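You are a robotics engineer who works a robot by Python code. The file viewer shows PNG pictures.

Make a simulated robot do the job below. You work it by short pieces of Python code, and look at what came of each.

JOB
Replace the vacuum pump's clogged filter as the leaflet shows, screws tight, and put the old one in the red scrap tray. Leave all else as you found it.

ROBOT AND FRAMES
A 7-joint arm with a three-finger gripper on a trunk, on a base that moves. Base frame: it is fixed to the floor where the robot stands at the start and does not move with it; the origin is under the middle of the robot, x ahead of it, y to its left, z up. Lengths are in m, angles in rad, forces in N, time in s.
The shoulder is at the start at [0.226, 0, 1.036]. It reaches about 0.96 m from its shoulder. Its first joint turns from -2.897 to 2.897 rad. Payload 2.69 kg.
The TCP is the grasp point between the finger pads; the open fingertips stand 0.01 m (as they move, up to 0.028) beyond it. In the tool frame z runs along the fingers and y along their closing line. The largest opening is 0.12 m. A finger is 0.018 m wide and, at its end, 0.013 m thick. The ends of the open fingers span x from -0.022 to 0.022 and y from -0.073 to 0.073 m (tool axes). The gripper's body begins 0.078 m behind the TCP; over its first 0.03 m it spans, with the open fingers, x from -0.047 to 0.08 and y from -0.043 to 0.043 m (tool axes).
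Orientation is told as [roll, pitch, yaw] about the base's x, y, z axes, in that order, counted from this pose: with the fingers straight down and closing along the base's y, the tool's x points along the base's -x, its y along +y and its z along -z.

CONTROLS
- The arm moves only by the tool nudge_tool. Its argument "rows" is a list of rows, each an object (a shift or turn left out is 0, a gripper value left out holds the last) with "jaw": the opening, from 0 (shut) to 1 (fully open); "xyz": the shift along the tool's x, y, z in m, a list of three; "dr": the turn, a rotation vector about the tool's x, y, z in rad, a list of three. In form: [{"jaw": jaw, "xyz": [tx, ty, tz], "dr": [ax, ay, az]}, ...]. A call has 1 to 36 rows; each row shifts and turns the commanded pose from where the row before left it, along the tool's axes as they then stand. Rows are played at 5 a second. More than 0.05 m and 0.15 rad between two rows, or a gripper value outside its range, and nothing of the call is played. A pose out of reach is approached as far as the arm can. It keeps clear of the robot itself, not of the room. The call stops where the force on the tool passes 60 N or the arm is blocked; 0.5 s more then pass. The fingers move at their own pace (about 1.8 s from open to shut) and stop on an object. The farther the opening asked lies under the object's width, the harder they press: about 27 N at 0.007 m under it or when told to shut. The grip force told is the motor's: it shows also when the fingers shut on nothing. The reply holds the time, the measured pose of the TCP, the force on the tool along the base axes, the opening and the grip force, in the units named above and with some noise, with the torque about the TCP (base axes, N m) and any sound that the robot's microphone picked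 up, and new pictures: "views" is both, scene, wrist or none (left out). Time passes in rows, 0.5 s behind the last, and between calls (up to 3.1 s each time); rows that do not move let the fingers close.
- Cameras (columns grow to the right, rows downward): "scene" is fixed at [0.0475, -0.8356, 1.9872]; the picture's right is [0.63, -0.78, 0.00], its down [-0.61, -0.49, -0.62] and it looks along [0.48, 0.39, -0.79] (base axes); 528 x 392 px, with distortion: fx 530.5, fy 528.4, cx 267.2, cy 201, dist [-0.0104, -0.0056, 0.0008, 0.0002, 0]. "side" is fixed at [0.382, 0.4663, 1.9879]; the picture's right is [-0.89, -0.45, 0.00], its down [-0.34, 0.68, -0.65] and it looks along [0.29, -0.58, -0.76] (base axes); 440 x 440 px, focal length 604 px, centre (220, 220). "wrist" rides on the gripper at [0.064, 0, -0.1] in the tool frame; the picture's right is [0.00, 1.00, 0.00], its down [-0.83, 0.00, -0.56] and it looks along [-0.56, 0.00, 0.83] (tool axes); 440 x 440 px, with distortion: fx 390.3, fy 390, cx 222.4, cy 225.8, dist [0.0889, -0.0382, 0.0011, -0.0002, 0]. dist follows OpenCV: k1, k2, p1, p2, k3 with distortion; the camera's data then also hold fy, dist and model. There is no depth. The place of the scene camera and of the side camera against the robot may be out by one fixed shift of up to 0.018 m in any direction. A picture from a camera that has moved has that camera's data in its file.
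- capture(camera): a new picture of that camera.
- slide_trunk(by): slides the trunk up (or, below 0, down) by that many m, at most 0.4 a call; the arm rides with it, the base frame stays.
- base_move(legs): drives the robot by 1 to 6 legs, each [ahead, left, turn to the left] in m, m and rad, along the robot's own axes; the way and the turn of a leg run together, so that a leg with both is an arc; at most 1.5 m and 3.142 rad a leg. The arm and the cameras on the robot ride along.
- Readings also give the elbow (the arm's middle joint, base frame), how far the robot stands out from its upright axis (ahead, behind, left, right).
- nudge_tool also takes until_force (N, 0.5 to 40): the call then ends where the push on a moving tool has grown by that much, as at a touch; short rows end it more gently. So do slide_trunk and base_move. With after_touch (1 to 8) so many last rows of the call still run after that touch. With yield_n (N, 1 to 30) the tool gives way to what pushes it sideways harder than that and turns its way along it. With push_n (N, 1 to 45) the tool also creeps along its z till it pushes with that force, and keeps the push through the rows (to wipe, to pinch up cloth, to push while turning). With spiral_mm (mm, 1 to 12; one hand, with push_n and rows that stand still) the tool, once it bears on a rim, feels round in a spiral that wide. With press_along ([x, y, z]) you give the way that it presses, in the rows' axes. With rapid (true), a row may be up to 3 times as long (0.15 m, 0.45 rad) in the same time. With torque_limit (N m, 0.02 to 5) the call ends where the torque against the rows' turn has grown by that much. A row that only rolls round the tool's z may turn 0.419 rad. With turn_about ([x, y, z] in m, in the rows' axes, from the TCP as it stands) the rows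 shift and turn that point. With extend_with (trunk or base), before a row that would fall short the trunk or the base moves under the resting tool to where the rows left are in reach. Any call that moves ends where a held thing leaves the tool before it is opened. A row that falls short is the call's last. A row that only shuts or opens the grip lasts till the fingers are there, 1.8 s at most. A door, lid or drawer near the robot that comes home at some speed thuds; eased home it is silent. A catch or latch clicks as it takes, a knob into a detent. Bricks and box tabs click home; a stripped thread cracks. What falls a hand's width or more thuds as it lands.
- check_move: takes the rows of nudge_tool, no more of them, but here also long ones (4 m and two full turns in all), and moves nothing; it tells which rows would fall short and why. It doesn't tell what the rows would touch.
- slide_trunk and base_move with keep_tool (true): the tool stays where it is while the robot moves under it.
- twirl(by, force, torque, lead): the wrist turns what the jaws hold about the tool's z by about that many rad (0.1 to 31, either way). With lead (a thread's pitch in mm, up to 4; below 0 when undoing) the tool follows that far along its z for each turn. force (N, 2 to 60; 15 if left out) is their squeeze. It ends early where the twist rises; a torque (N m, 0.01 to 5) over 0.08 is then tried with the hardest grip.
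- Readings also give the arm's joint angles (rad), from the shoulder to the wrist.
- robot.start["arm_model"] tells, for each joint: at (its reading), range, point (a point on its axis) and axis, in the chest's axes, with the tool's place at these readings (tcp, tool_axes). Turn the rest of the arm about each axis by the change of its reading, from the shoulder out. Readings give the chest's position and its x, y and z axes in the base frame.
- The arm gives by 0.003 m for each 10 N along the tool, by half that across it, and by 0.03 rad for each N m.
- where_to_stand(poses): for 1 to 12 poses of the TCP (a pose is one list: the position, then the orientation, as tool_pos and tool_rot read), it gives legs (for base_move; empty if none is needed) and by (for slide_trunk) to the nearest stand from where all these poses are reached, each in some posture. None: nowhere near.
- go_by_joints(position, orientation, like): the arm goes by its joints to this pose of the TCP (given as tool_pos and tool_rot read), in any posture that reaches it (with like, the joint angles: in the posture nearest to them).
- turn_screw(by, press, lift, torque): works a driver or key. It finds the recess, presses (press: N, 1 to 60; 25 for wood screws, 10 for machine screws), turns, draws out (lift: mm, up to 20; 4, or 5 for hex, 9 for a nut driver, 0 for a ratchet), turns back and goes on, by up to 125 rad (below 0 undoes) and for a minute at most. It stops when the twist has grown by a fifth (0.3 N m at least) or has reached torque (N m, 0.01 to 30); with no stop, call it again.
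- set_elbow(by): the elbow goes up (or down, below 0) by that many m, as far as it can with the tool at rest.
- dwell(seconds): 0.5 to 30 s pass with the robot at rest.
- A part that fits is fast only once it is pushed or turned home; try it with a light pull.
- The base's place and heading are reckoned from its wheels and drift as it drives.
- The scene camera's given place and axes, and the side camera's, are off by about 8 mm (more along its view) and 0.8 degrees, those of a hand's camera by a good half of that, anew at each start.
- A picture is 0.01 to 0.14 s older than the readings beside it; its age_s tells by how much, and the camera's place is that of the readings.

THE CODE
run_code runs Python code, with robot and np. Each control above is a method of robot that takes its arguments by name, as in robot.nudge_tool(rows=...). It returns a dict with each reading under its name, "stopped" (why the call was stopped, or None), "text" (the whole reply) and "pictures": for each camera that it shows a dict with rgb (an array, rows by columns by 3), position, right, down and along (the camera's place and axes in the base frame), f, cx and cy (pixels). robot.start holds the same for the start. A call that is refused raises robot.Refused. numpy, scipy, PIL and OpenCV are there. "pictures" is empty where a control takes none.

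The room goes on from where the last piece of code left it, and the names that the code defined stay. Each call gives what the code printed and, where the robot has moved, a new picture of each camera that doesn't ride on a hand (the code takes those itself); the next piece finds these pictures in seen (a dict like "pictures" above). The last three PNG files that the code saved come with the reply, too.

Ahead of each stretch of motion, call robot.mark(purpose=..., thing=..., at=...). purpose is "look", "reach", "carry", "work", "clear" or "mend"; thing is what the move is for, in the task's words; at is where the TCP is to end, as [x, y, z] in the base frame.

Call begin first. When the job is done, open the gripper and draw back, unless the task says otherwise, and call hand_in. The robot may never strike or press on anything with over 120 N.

Request:
begin()

```text
The code runs in /workdir/runs/start0.
clock: 0.0
tool_pos: [0.4028, -0.2608, 1.1032]
tool_rot: [0.001, 0.001, 0.001]
wrist_force: [0.0, -0.5, 0.0]
ft_torque: [-0.01, 0.06, 0.0]
gripper_width: 0.1201
grasp_force: 0.1
joint angles: [-0.283, 2.065, 0.939, 2.039, -2.318, -1.824, -2.021]
elbow: [0.5298, 0.0566, 1.2241]
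trunk travel left (down, up): [-0.613, 0.0]
robot x, y, heading: [-0.0035, 0.003, 0.007]
stands out: [0.607, 0.306, 0.306, 0.343]
chest position: [0.1275, 0.0002, 1.0364]
chest axes: [[1.0, 0.0, 0.0], [0.0, 1.0, 0.0], [0.0, 0.0, 1.0]]
at 0 s; pictures: scene, side
```

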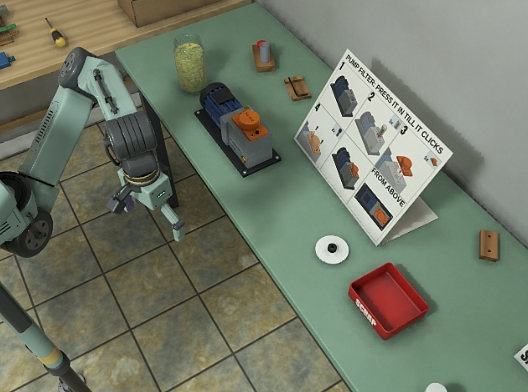

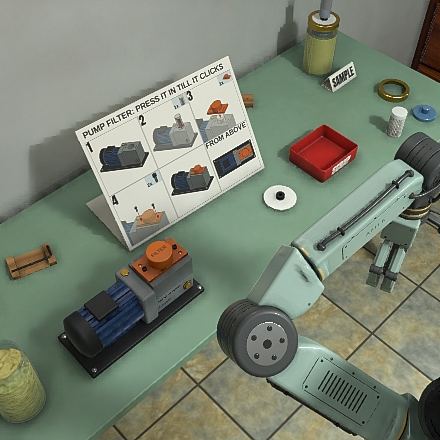

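```python
from PIL import Image
import cv2, json
print(robot.start.keys())
for k,v in robot.start.items():
    if k!='pictures': print(k, v)
P=robot.start['pictures']
for k,v in P.items():
    print(k,{a:b for a,b in v.items() if a!='rgb'})
def save(img,name,scale=1,box=None):
    if box is not None:
        img=img[box[1]:box[3],box[0]:box[2]]
    im=Image.fromarray(img)
    if scale!=1: im=im.resize((int(im.width*scale),int(im.height*scale)),Image.BICUBIC)
    im.save(name)
save(P['scene']['rgb'],'a.png',3)
save(P['side']['rgb'],'b.png',3)
w=robot.capture(camera='wrist')
print(w.keys())
save(w['pictures']['wrist']['rgb'],'c.png',2)
```

```text
dict_keys(['stopped', 'text', 'clock', 'tool_pos', 'tool_rot', 'wrist_force', 'ft_torque', 'gripper_width', 'grasp_force', 'joint angles', 'elbow', 'trunk travel left (down, up)', 'robot x, y, heading', 'stands out', 'chest position', 'chest axes', 'pictures', 'arm_model'])
stopped None
text clock: 0.0
tool_pos: [0.4028, -0.2608, 1.1032]
tool_rot: [0.001, 0.001, 0.001]
wrist_force: [0.0, -0.5, 0.0]
ft_torque: [-0.01, 0.06, 0.0]
gripper_width: 0.1201
grasp_force: 0.1
joint angles: [-0.283, 2.065, 0.939, 2.039, -2.318, -1.824, -2.021]
elbow: [0.5298, 0.0566, 1.2241]
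trunk travel left (down, up): [-0.613, 0.0]
robot x, y, heading: [-0.0035, 0.003, 0.007]
stands out: [0.607, 0.306, 0.306, 0.343]
chest position: [0.1275, 0.0002, 1.0364]
chest axes: [[1.0, 0.0, 0.0], [0.0, 1.0, 0.0], [0.0, 0.0, 1.0]]
clock 0.0
tool_pos [0.4028, -0.2608, 1.1032]
tool_rot [0.001, 0.001, 0.001]
wrist_force [0.0, -0.5, 0.0]
ft_torque [-0.01, 0.06, 0.0]
gripper_width 0.1201
grasp_force 0.1
joint angles [-0.283, 2.065, 0.939, 2.039, -2.318, -1.824, -2.021]
elbow [0.5298, 0.0566, 1.2241]
trunk travel left (down, up) [-0.613, 0.0]
robot x, y, heading [-0.0035, 0.003, 0.007]
stands out [0.607, 0.306, 0.306, 0.343]
chest position [0.1275, 0.0002, 1.0364]
chest axes [[1.0, 0.0, 0.0], [0.0, 1.0, 0.0], [0.0, 0.0, 1.0]]
arm_model {'at': [-0.28205, 2.06507, 0.93864, 2.03924, -2.31815, -1.82352, -2.02144], 'range': [[-2.86234, 2.86234], [-1.15192, 2.16421], [-2.56563, 2.56563], [0.03491, 2.56563], [-2.86234, 2.86234], [-2.00713, 2.00713], [-3.00197, 3.00197]], 'point': [[0.1, 0.0, 0.1], [0.1, 0.0, 0.0], [0.1913, 0.0265, 0.0512], [0.4028, 0.0581, 0.1891], [0.3801, -0.0482, 0.2412], [0.2769, -0.2616, 0.3023], [0.2769, -0.2615, 0.2323]], 'axis': [[0.0, 0.0, -1.0], [0.2783, -0.9605, 0.0], [0.8455, 0.245, 0.4744], [0.532, -0.4611, -0.7102], [-0.4217, -0.8716, 0.25], [-0.9002, 0.4355, -0.0001], [0.0002, 0.0001, -1.0]], 'slides': [False, False, False, False, False, False, False], 'tcp': [0.2769, -0.2615, 0.0669], 'tool_axes': [[-1.0, 0.0, -0.0002], [0.0, 1.0, 0.0001], [0.0002, 0.0001, -1.0]]}
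scene {'position': array([ 0.0475, -0.8356,  1.9872]), 'right': array([ 0.6293, -0.7772,  0.    ]), 'down': array([-0.6111, -0.4948, -0.6178]), 'along': array([ 0.4802,  0.3888, -0.7863]), 'f': 530.5, 'cx': 267.2, 'cy': 201.0, 'fy': 528.4, 'dist': array([-0.0104, -0.0056,  0.0008,  0.0002,  0.    ]), 'model': 'radial', 'age_s': 0.045}
wrist {'position': array([ 0.3381, -0.2616,  1.2038]), 'right': array([-0.0048,  1.    ,  0.0012]), 'down': array([0.8314, 0.0033, 0.5556]), 'along': array([ 0.5555,  0.0036, -0.8314]), 'f': 390.3, 'cx': 222.4, 'cy': 225.8, 'fy': 390.0, 'dist': array([ 0.0889, -0.0382,  0.0011, -0.0002,  0.    ]), 'model': 'radial', 'age_s': 0.04}
side {'position': array([0.382 , 0.4663, 1.9879]), 'right': array([-0.8924, -0.4513,  0.    ]), 'down': array([-0.3445,  0.6812, -0.646 ]), 'along': array([ 0.2915, -0.5765, -0.7633]), 'f': 604.4, 'cx': 220.0, 'cy': 220.0, 'age_s': 0.11}
dict_keys(['stopped', 'text', 'taken', 'pictures'])
at 0 s; pictures: a.png, b.png, c.png
```

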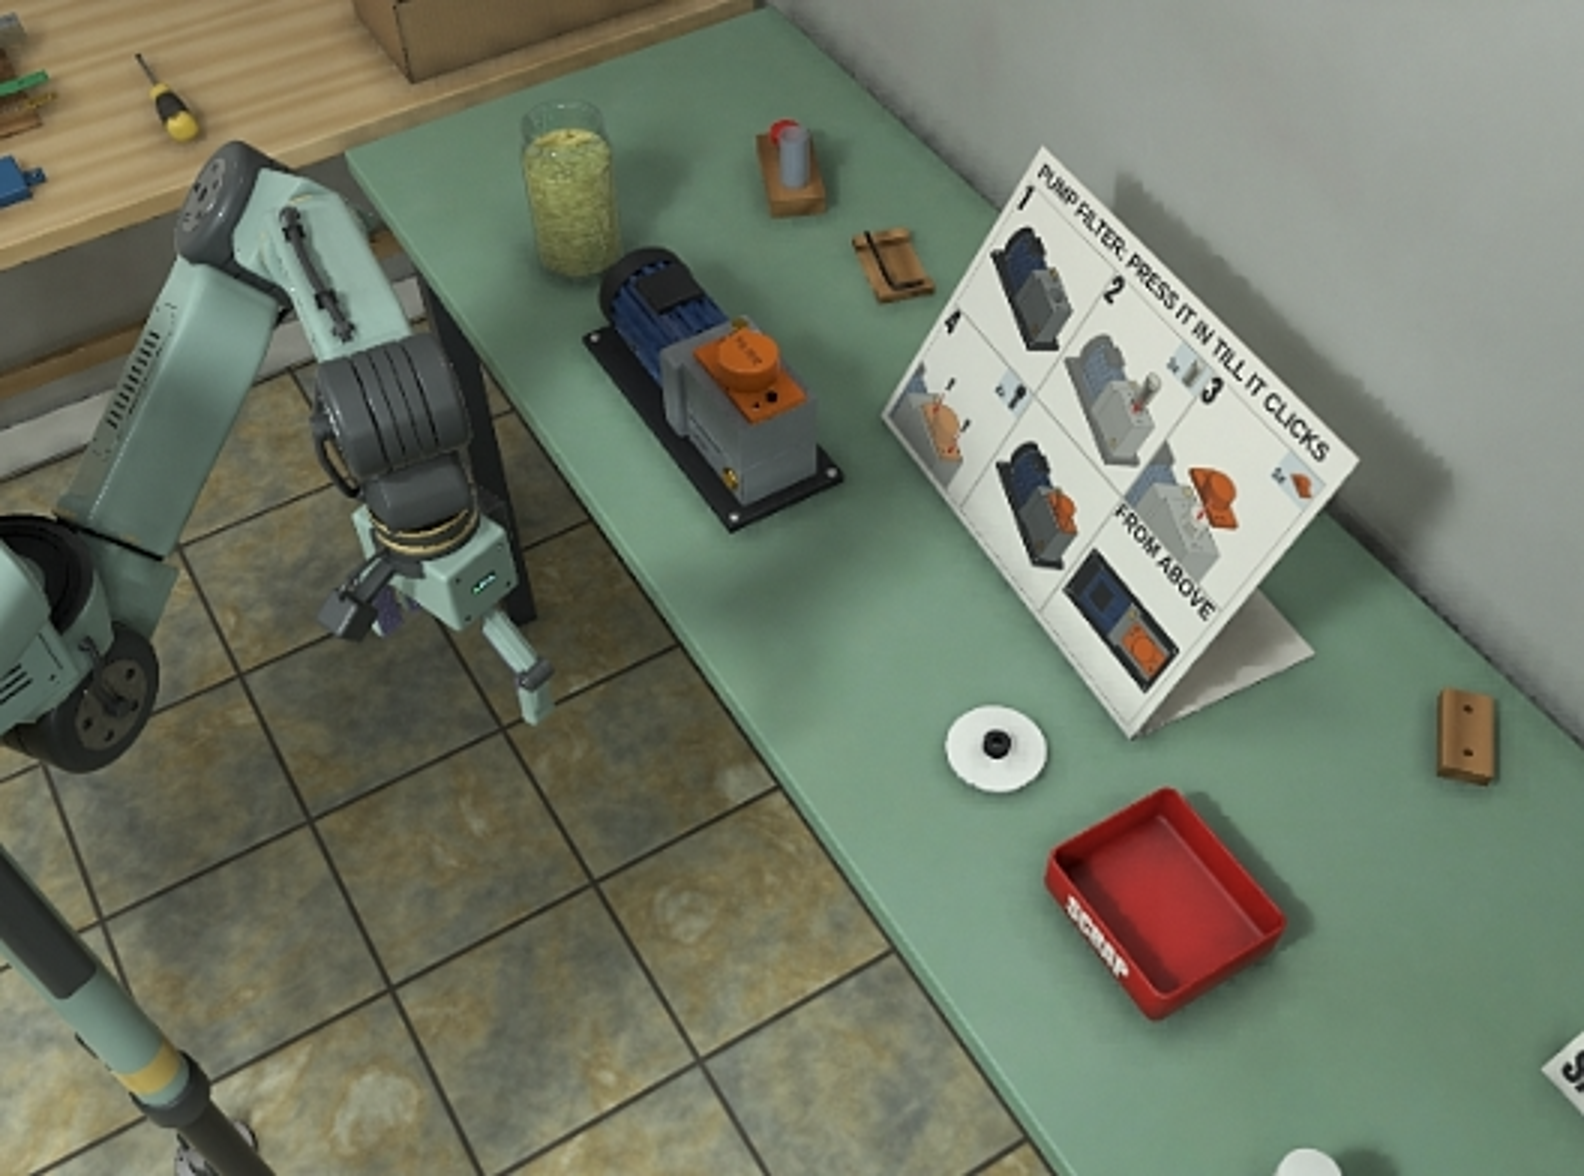

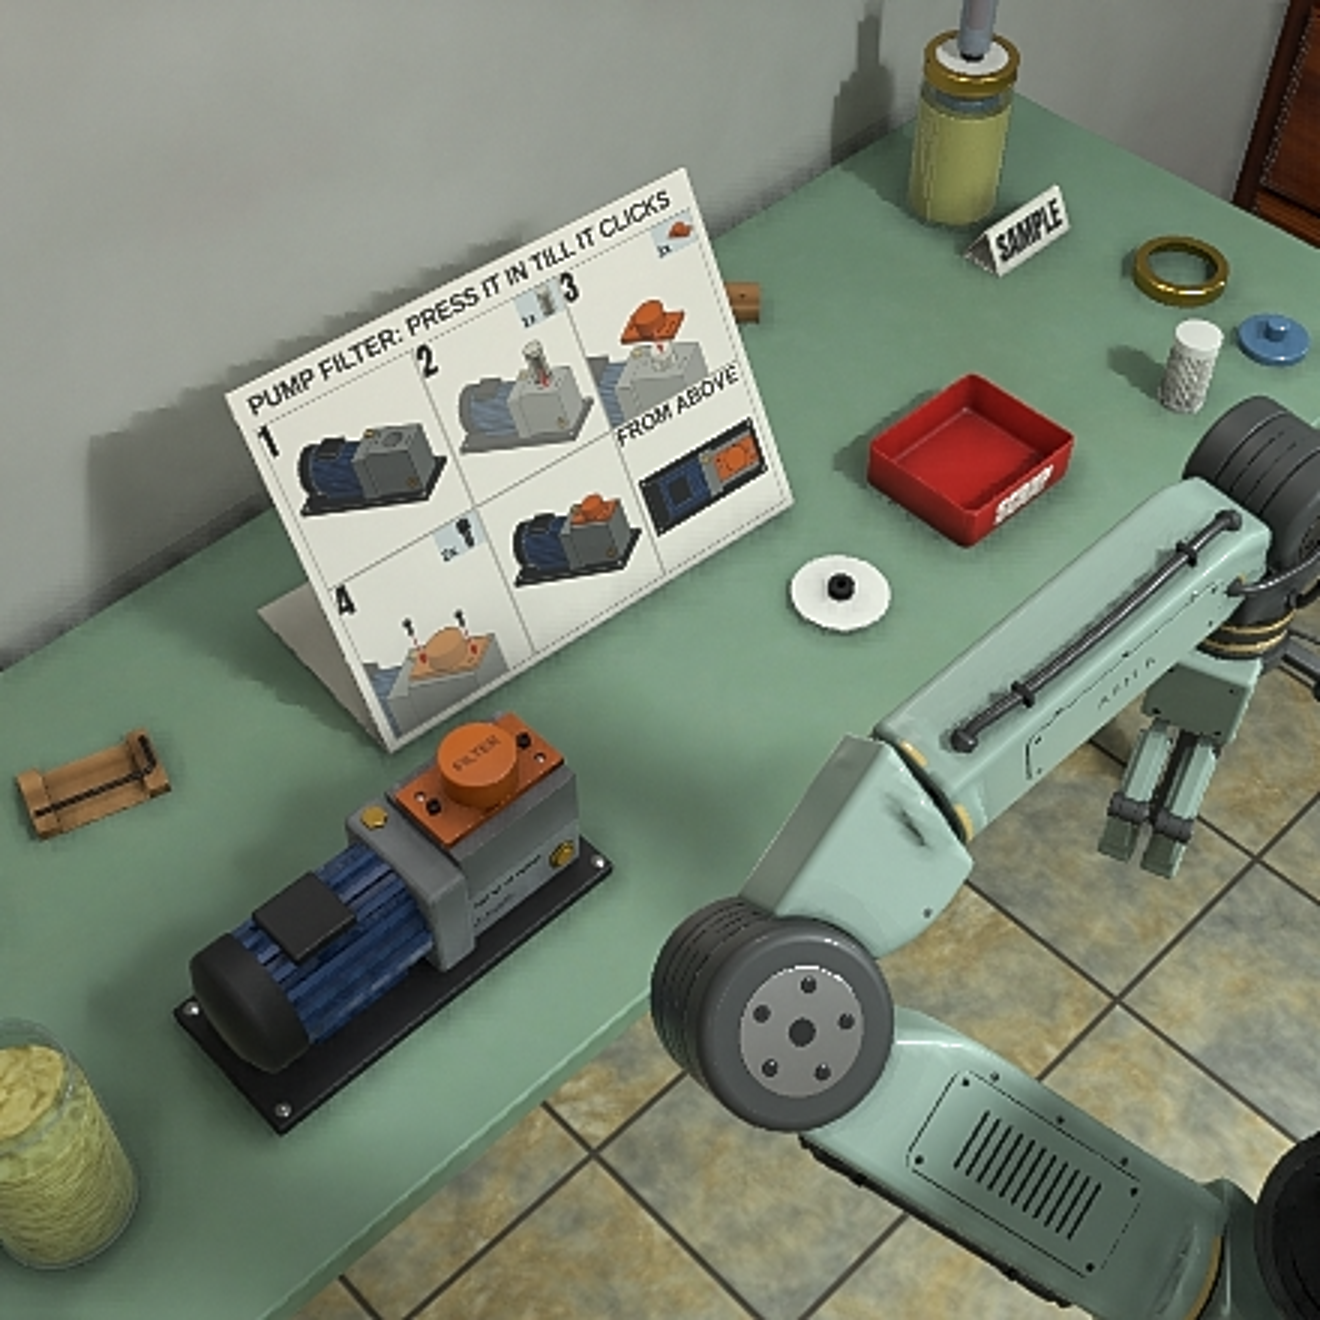

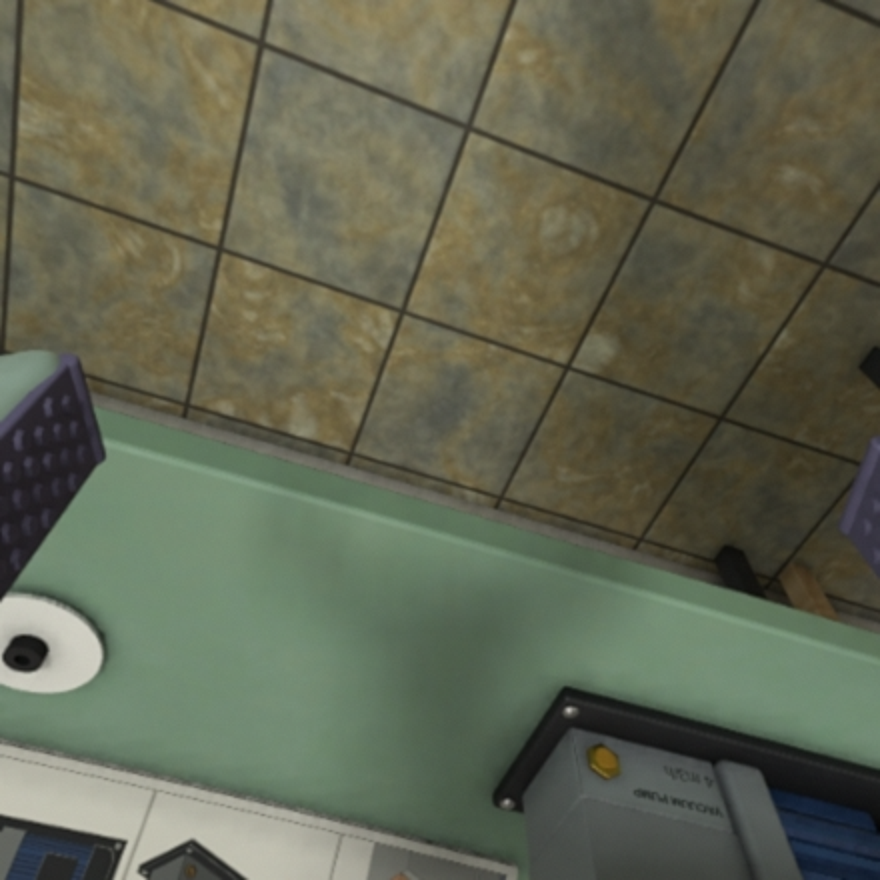

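```python
def cap(cam,n=1):
    ims=[]
    for i in range(n):
        p=robot.capture(camera=cam)['pictures'][cam]
        ims.append(p['rgb'].astype(np.float32))
    p=dict(p); p['rgb']=np.clip(np.mean(ims,0)+0.5,0,255).astype(np.uint8)
    return p
S0=cap('scene',8); D0=cap('side',8); W0=cap('wrist',4)
save(D0['rgb'],'a.png',7,(70,50,270,255))
save(S0['rgb'],'b.png',8,(290,40,460,250))
save(D0['rgb'],'c.png',8,(0,220,210,390))
print(robot.capture(camera='side')['text'])
```

```text
taken
at 0 s; pictures: a.png, b.png, c.png
```

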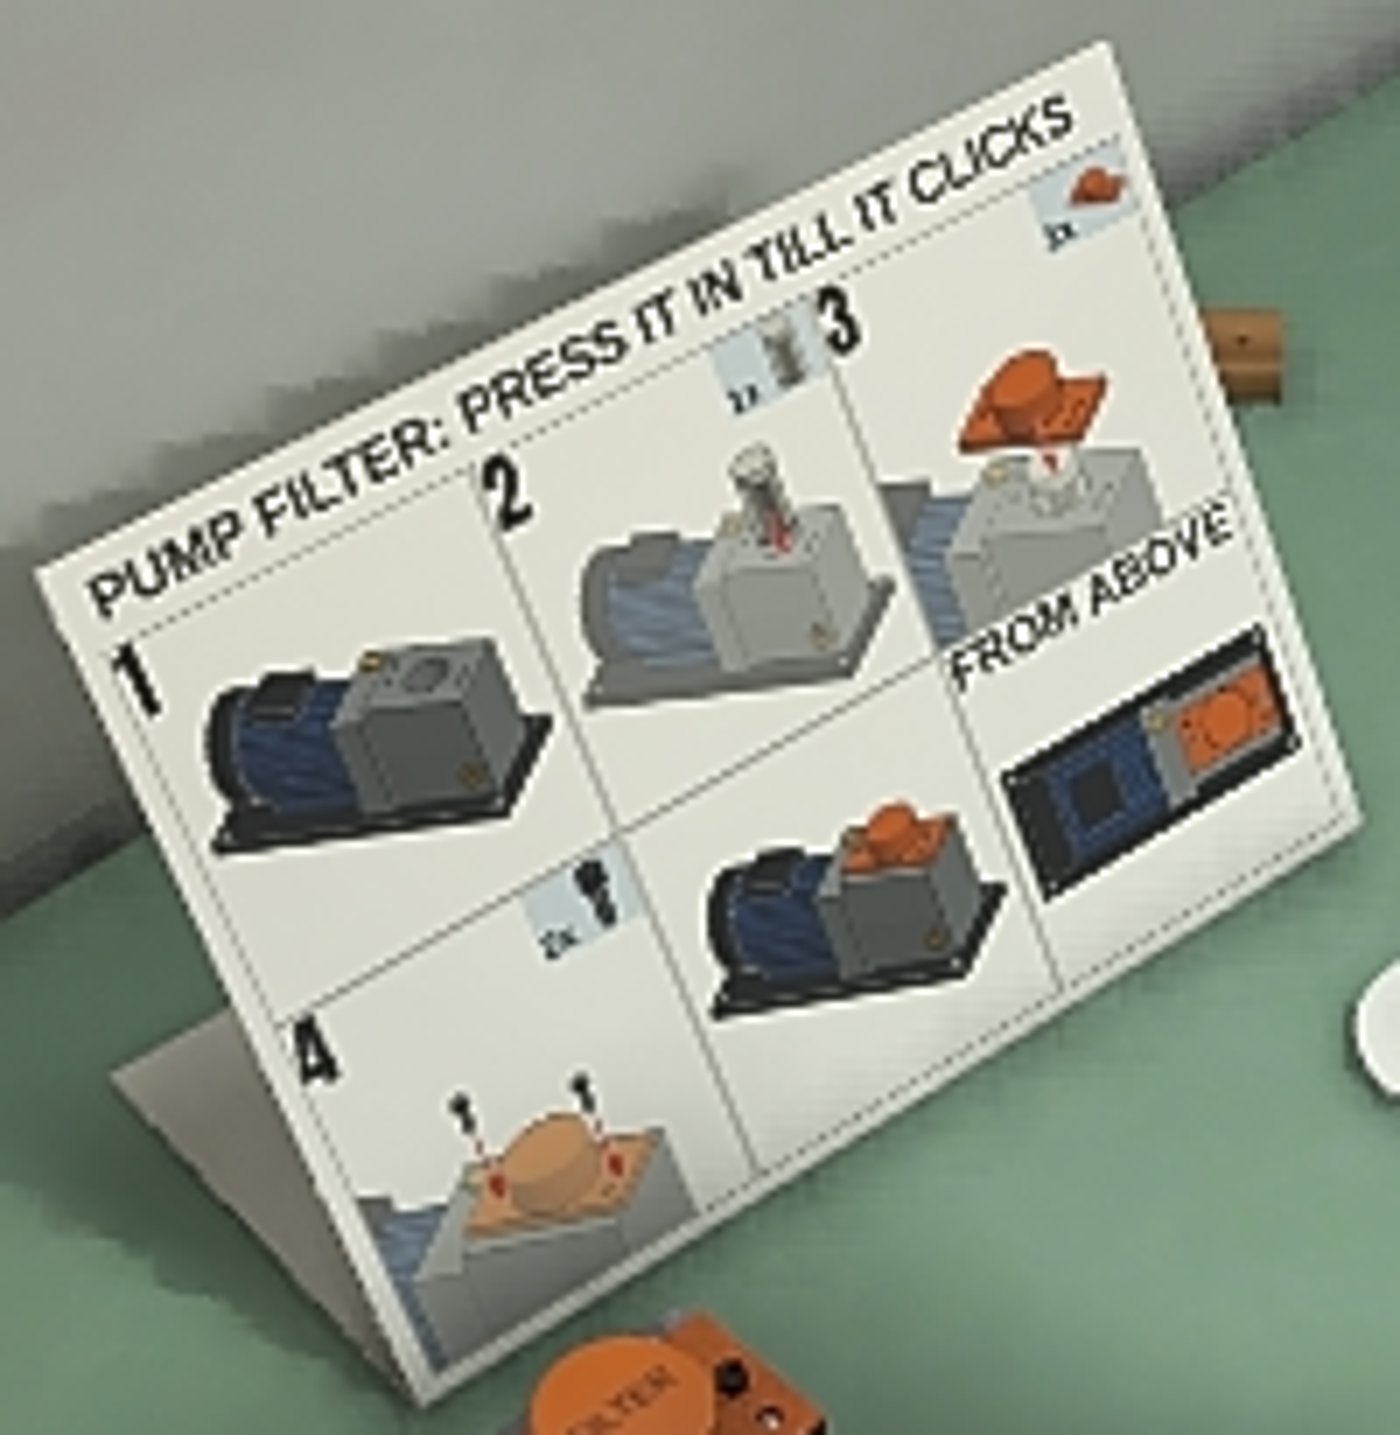

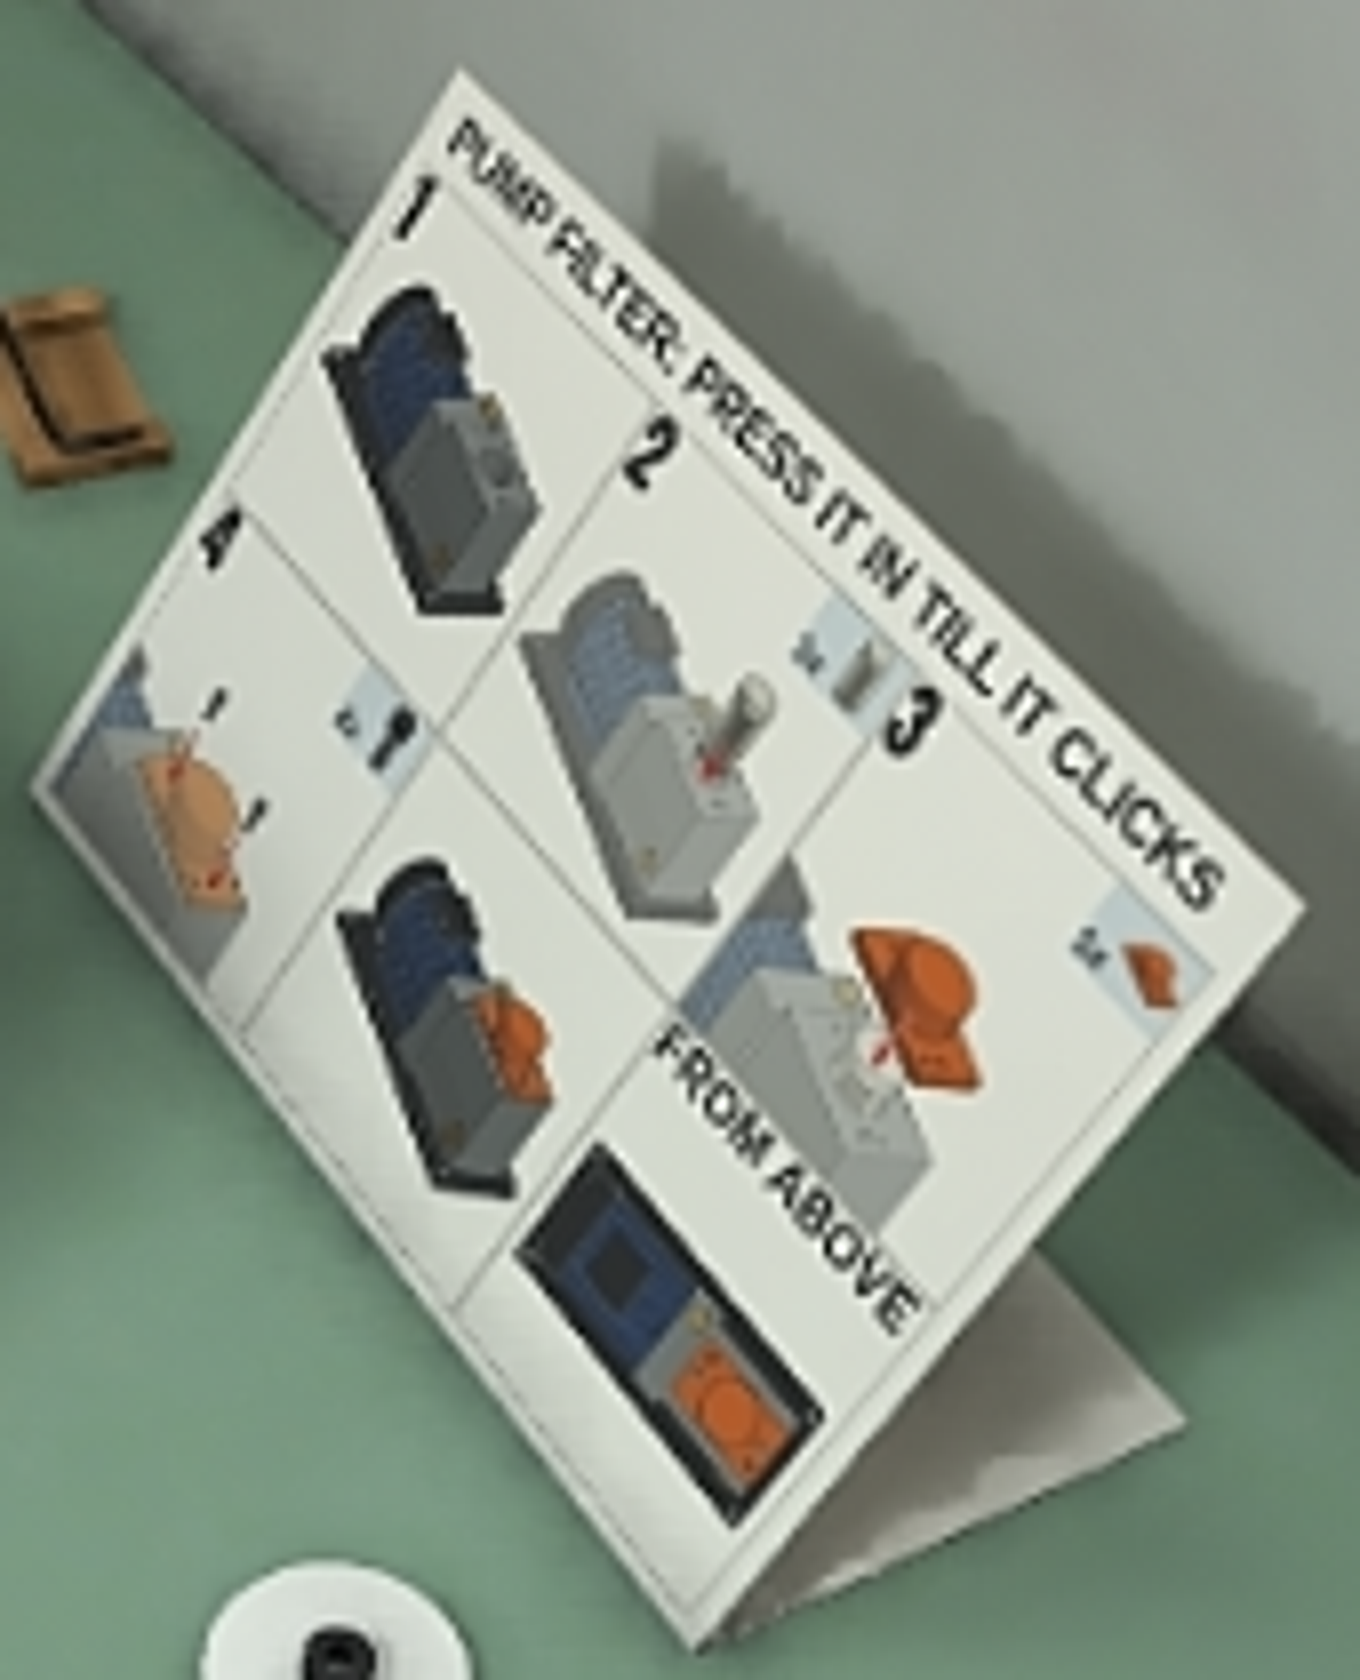

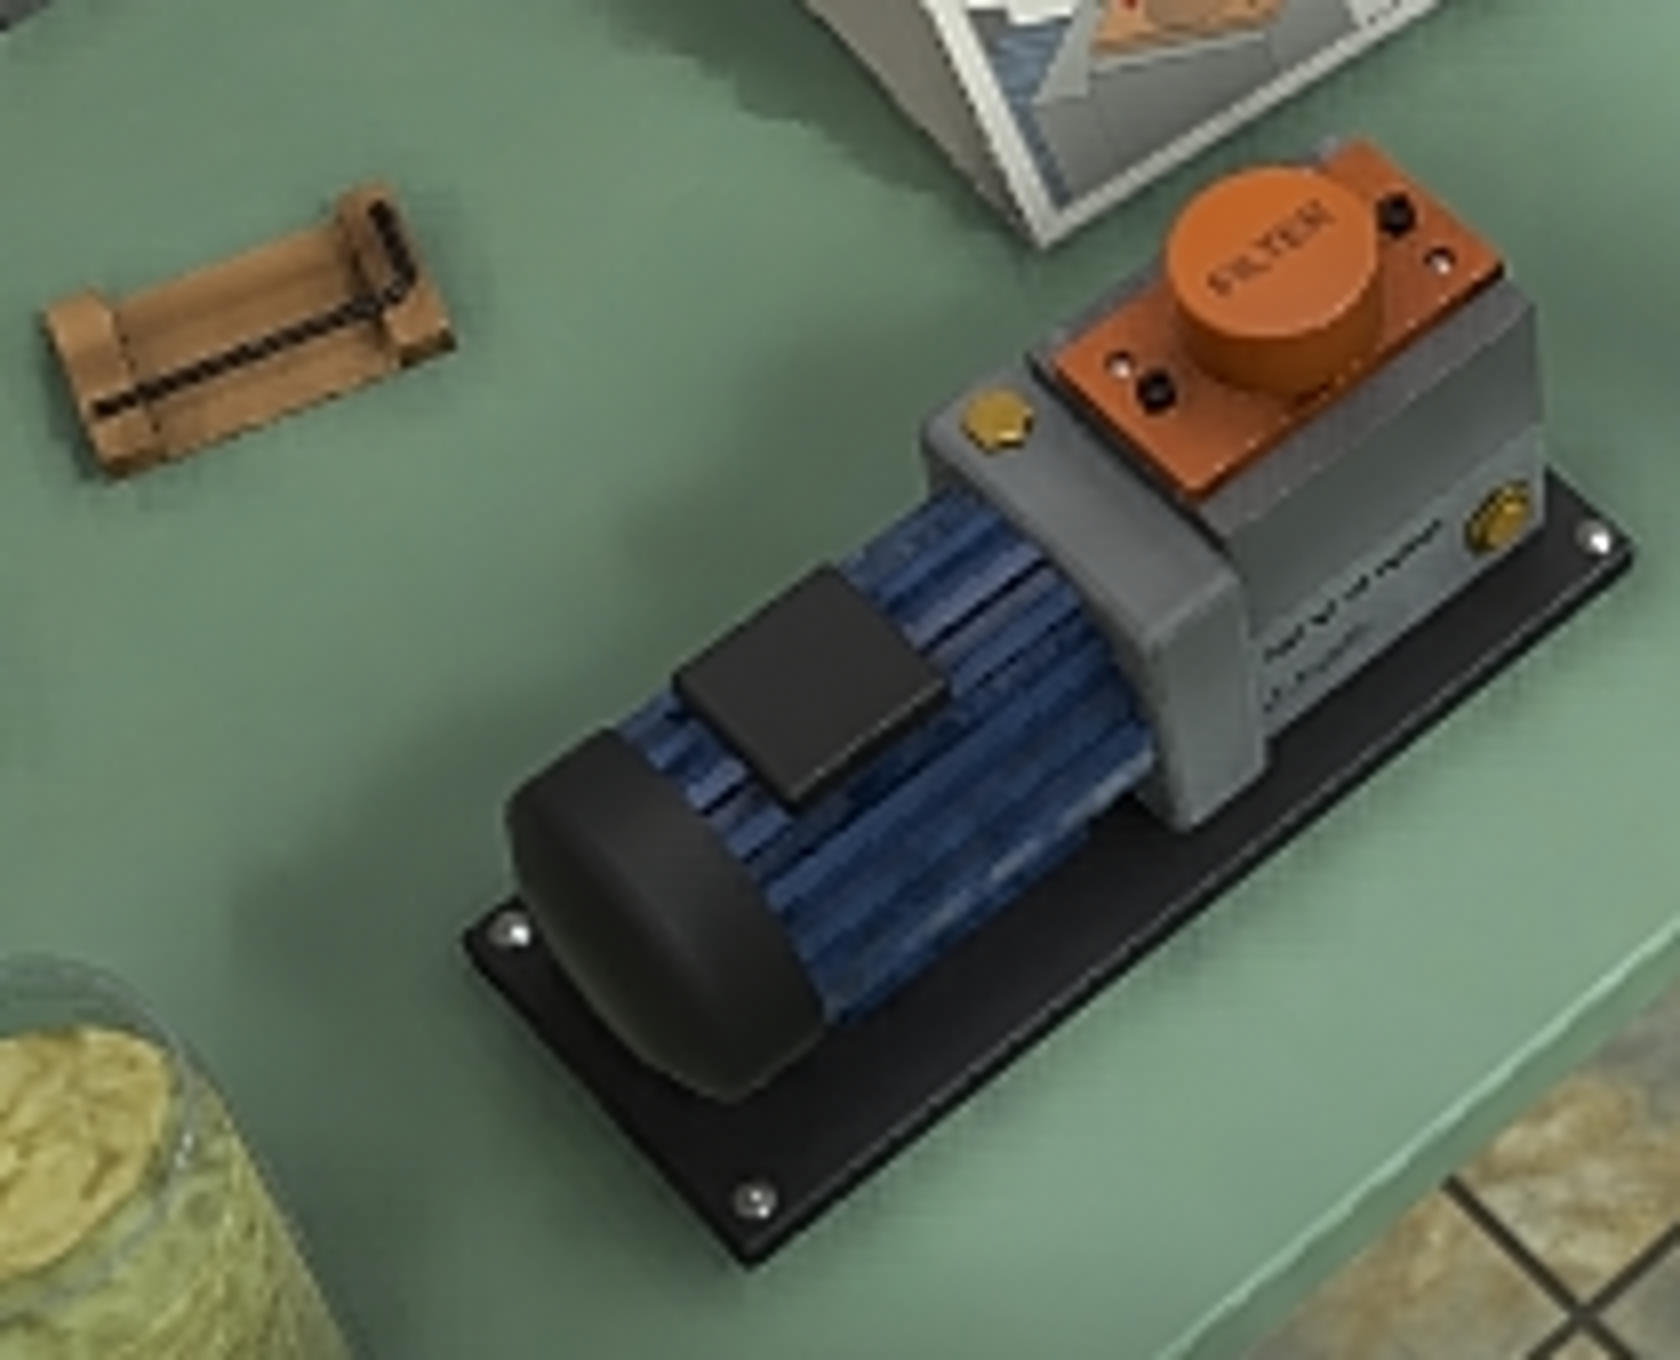

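```python
def ray(p,u,v):
    f=p['f']; fy=p.get('fy',f)
    K=np.array([[f,0,p['cx']],[0,fy,p['cy']],[0,0,1.]])
    d=np.array(p.get('dist',np.zeros(5)),float)
    xy=cv2.undistortPointsIter(np.array([[[u,v]]],float),K,d,None,None,(cv2.TERM_CRITERIA_COUNT|cv2.TERM_CRITERIA_EPS,50,1e-10))[0,0]
    r=xy[0]*np.array(p['right'])+xy[1]*np.array(p['down'])+np.array(p['along'])
    return np.array(p['position'],float), r/np.linalg.norm(r)
def proj(p,X):
    X=np.atleast_2d(np.array(X,float))-np.array(p['position'])
    c=np.stack([X@np.array(p['right']),X@np.array(p['down']),X@np.array(p['along'])],1)
    f=p['f']; fy=p.get('fy',f)
    K=np.array([[f,0,p['cx']],[0,fy,p['cy']],[0,0,1.]])
    d=np.array(p.get('dist',np.zeros(5)),float)
    return cv2.projectPoints(c,np.zeros(3),np.zeros(3),K,d)[0][:,0,:]
def tri(obs):
    A=np.zeros((3,3));b=np.zeros(3);rs=[]
    for p,u,v in obs:
        o,r=ray(p,u,v);M=np.eye(3)-np.outer(r,r);A+=M;b+=M@o;rs.append((o,M))
    X=np.linalg.solve(A,b)
    return X,[float(np.linalg.norm(M@(X-o))) for o,M in rs]
def onz(p,u,v,z):
    o,r=ray(p,u,v); return o+r*(z-o[2])/r[2]
from PIL import ImageDraw
def zoom(p,box,scale,name,pts=None,step=10):
    img=p['rgb'] if isinstance(p,dict) else p
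    im=Image.fromarray(img[box[1]:box[3],box[0]:box[2]])
    im=im.resize((im.width*scale,im.height*scale),Image.BICUBIC)
    d=ImageDraw.Draw(im)
    for u in range((box[0]//step+1)*step,box[2],step):
        x=(u-box[0]+.5)*scale; d.line([x,0,x,8],fill=(255,255,0)); d.text((x+2,8),str(u),fill=(255,255,0))
    for v in range((box[1]//step+1)*step,box[3],step):
        y=(v-box[1]+.5)*scale; d.line([0,y,8,y],fill=(255,255,0)); d.text((10,y-5),str(v),fill=(255,255,0))
    if pts is not None:
        for u,v in pts:
            x=(u-box[0]+.5)*scale;y=(v-box[1]+.5)*scale
            d.line([x-5,y,x+5,y],fill=(255,0,255));d.line([x,y-5,x,y+5],fill=(255,0,255))
    if name: im.save(name)
    return im
zoom(S0,(240,30,330,110),14,'a.png')
zoom(D0,(0,235,70,290),16,'b.png')
zoom(S0,(185,75,290,185),12,'c.png')
```

```text
at 0 s; pictures: a.png, b.png, c.png
```

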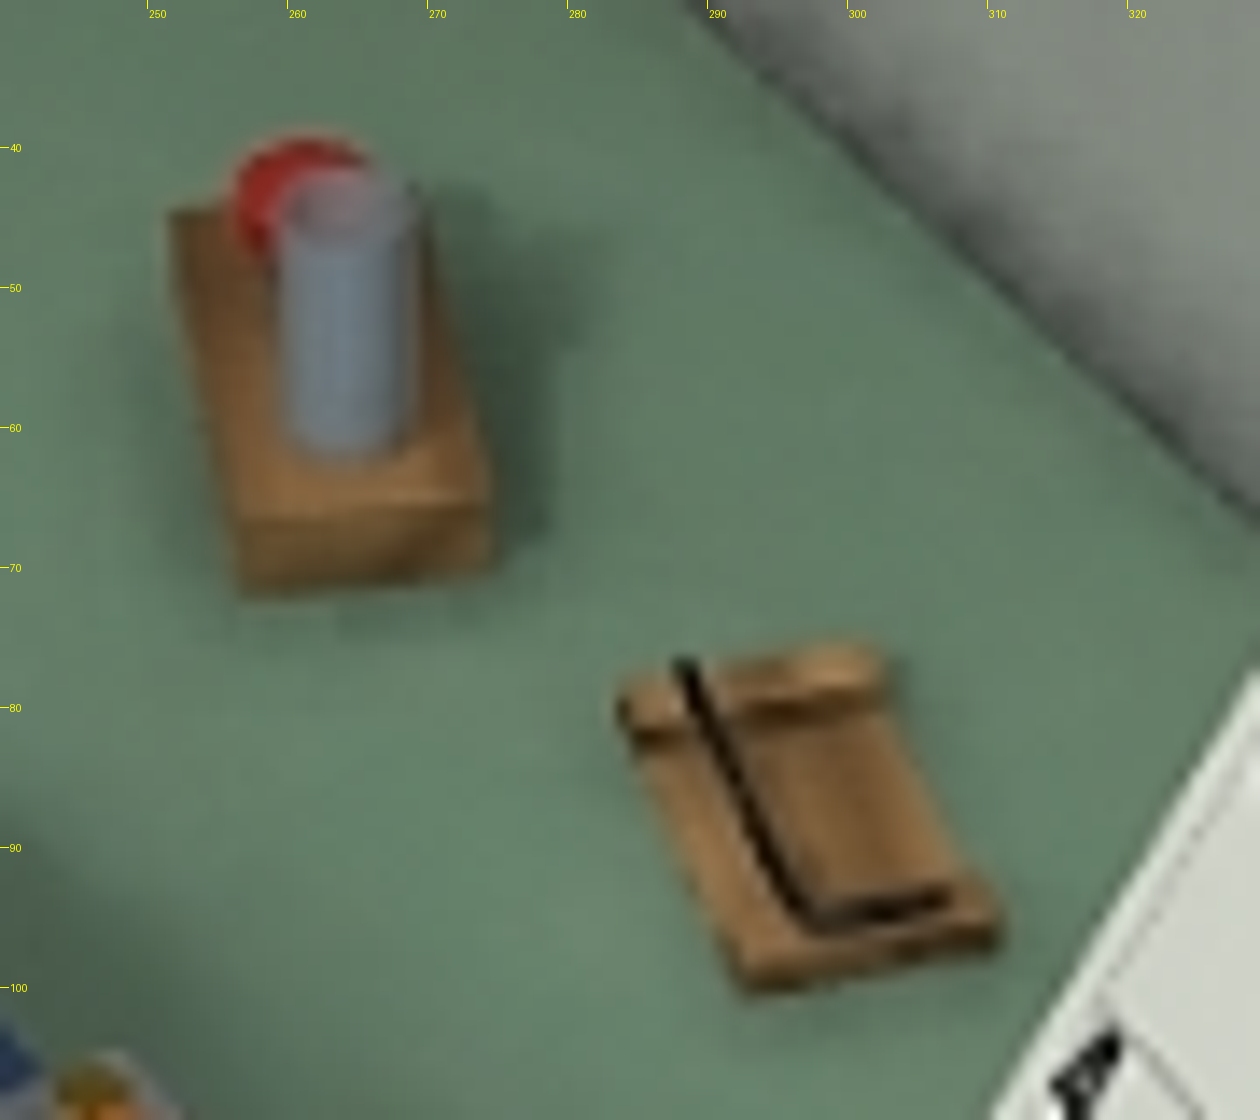

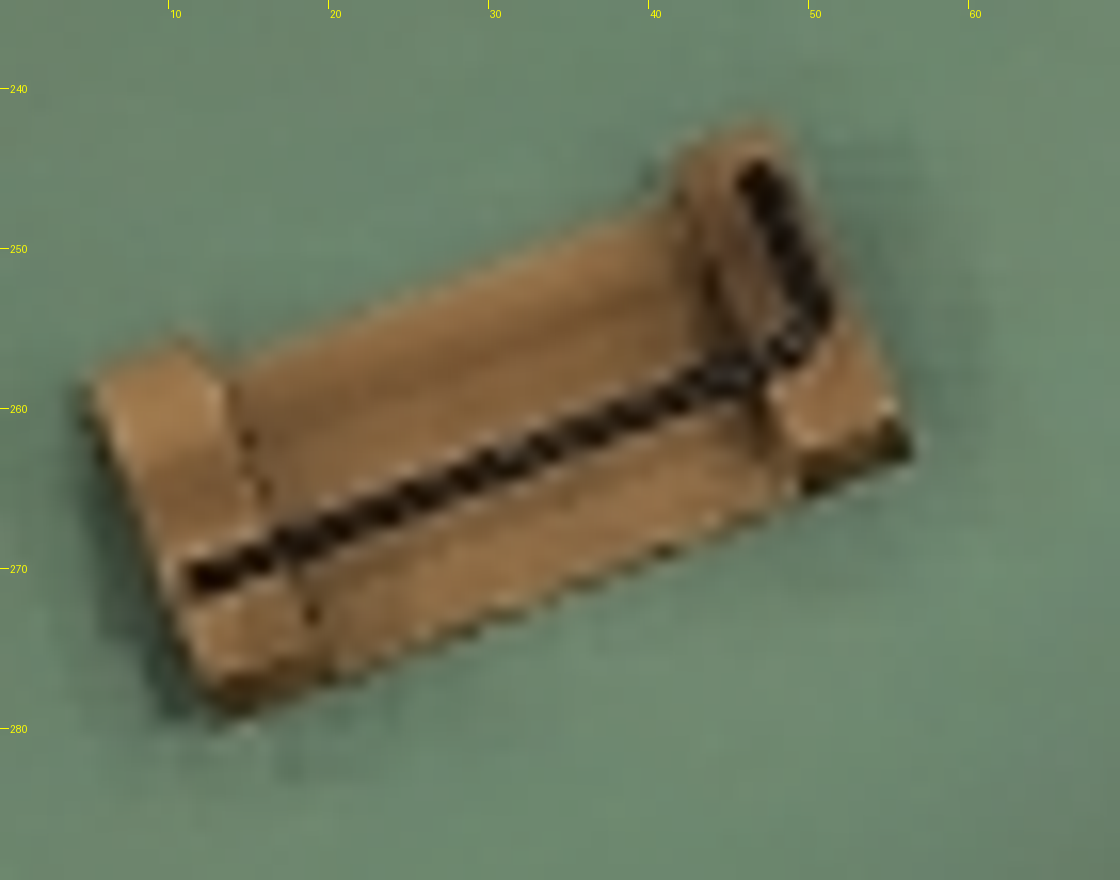

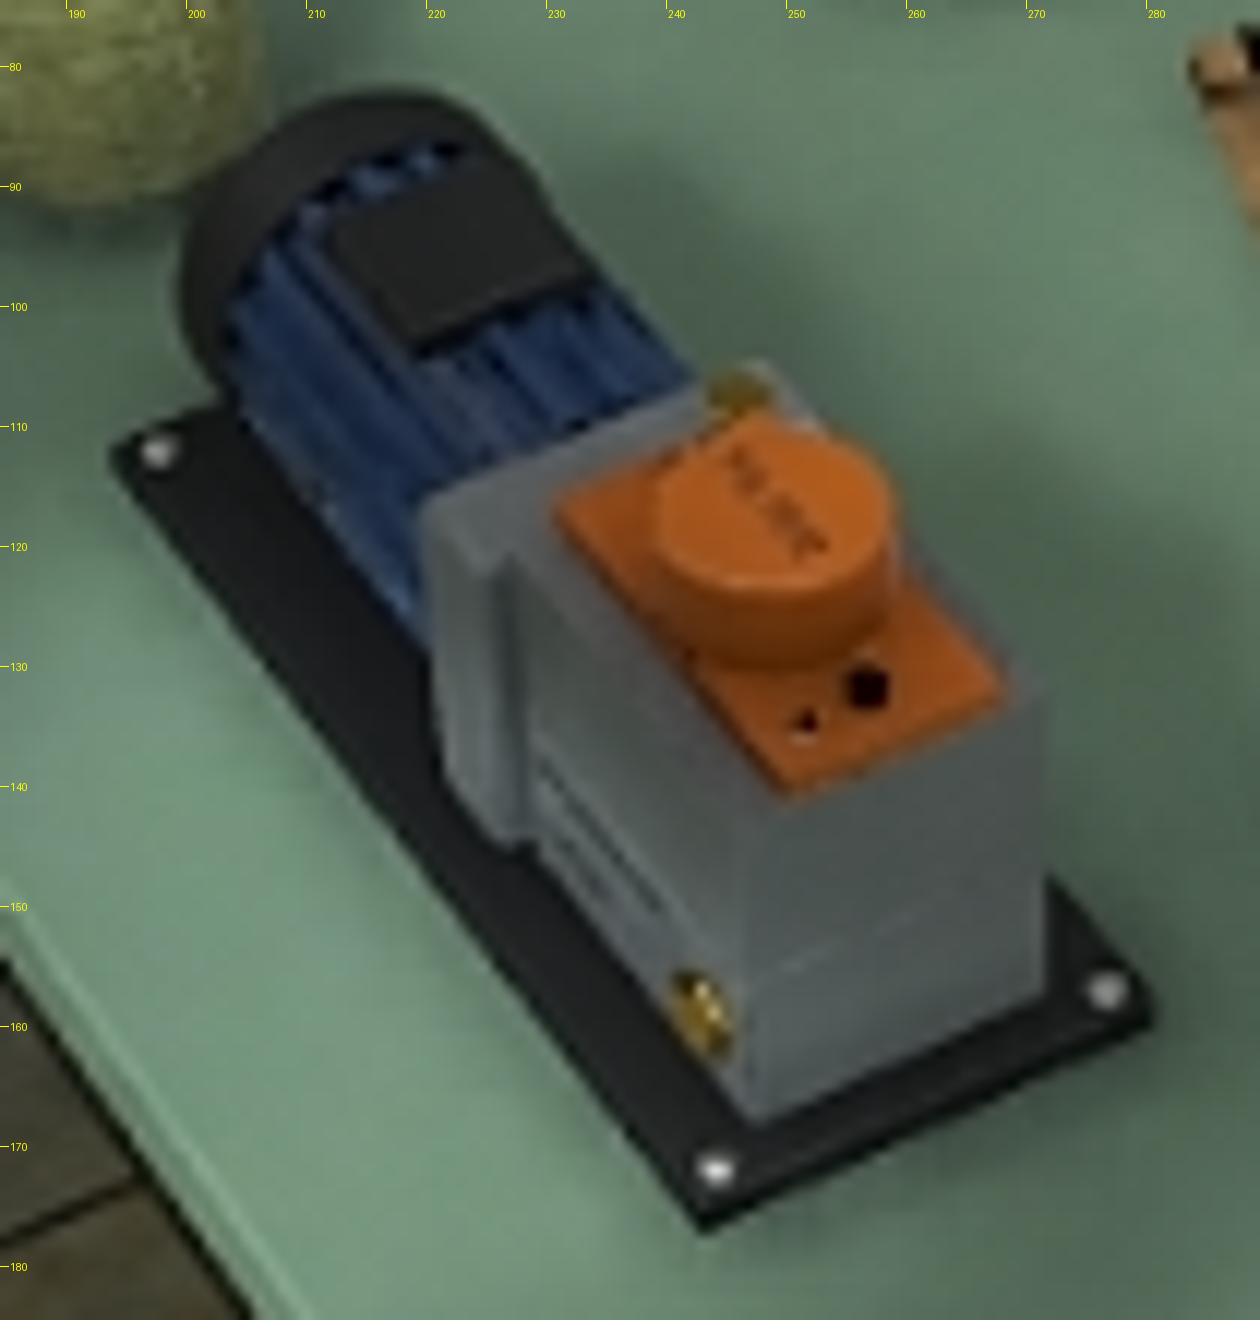

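```python
np.set_printoptions(precision=4,suppress=True,linewidth=150)
def dz(x,y): return (x/8-0.5, 220+y/8-0.5)
pts={
'base rivet near right':((244.1,171.9),dz(1597,538)),
'base rivet near left':((197.6,112.1),dz(754,1198)),
'screw R':((256.7,131.7),dz(1396,215)),
'pin R':((251.6,135),dz(1440,262)),
'cover corner near R':((250,140.5),dz(1503,262)),
'cover corner far R':((268.3,131.7),dz(1362,140)),
'cover corner near L':((230.3,116.5),dz(1196,490)),
'dome top':((249,116.7),dz(1272,252)),
'brass plug':((246,107.5),dz(998,420)),
'key long end':((288.2,76.7),(11.3,270.8)),
'key bend':((297.3,95.5),(51.3,255.7)),
'key short end':((307.5,93.5),(46.3,244.7)),
'lid knob':((332.3,247.3),(279.7,195.3)),
'leaflet TL':((347.3,48.3),(74.6,131)),
'leaflet TR':((453,153),(227.8,55.3)),
'leaflet BL':((293.3,138.5),(129.8,251)),
'leaflet BR':((376.7,246.3),(264.2,167.2)),
'tray c1':((348.5,284.5),(322.7,171.5)),
'tray c2':((389.7,262),(289.3,149.5)),
'tray c3':((428.3,306),(323.5,124.5)),
'tray c4':((386,333),(357.5,145)),
'block hole':((489,250),(246.8,98)),
'filter top':((436,392),(399,112)),
}
for k,(a,b) in pts.items():
    X,e=tri([(S0,*a),(D0,*b)]);print(k,X,np.round(e,4))
zoom(D0,(280,60,440,190),8,'a.png')
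zoom(S0,(310,210,528,392),6,'b.png')
```

```text
base rivet near right [ 0.759  -0.1763  0.8847] [0.0012 0.0012]
base rivet near left [0.8529 0.0907 0.8862] [0.0019 0.0019]
screw R [ 0.8153 -0.1766  0.9963] [0.0017 0.0017]
pin R [ 0.7999 -0.1714  0.9921] [0.0022 0.0022]
cover corner near R [ 0.7849 -0.1795  0.9897] [0.0009 0.0009]
cover corner far R [ 0.838  -0.1976  0.9916] [0.002 0.002]
cover corner near L [ 0.818  -0.0809  0.9932] [0.0015 0.0015]
dome top [ 0.8287 -0.1388  1.0176] [0.0023 0.0023]
brass plug [ 0.8799 -0.083   0.9828] [0.0027 0.0027]
key long end [ 1.1535 -0.0238  0.8896] [0.0041 0.0041]
key bend [ 1.1018 -0.0997  0.8863] [0.004 0.004]
key short end [ 1.1298 -0.1193  0.8872] [0.0031 0.0031]
lid knob [ 0.7087 -0.507   0.8831] [0.0007 0.0007]
leaflet TL [ 1.0931 -0.2578  1.1392] [0.0029 0.0029]
leaflet TR [ 0.9255 -0.6478  1.1375] [0.0019 0.0019]
leaflet BL [ 0.9539 -0.1979  0.875 ] [0.0029 0.0029]
leaflet BR [ 0.7868 -0.5888  0.8736] [0.0007 0.0007]
tray c1 [ 0.6335 -0.6029  0.912 ] [0.0018 0.0018]
tray c2 [ 0.7431 -0.6442  0.9095] [0.0016 0.0016]
tray c3 [ 0.6964 -0.7715  0.9134] [0.0006 0.0006]
tray c4 [ 0.5854 -0.7323  0.9138] [0.003 0.003]
block hole [ 0.9429 -0.8127  0.886 ] [0.0011 0.0011]
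filter top [ 0.5242 -0.8753  0.9424] [0.0011 0.0011]
at 0 s; pictures: a.png, b.png
```

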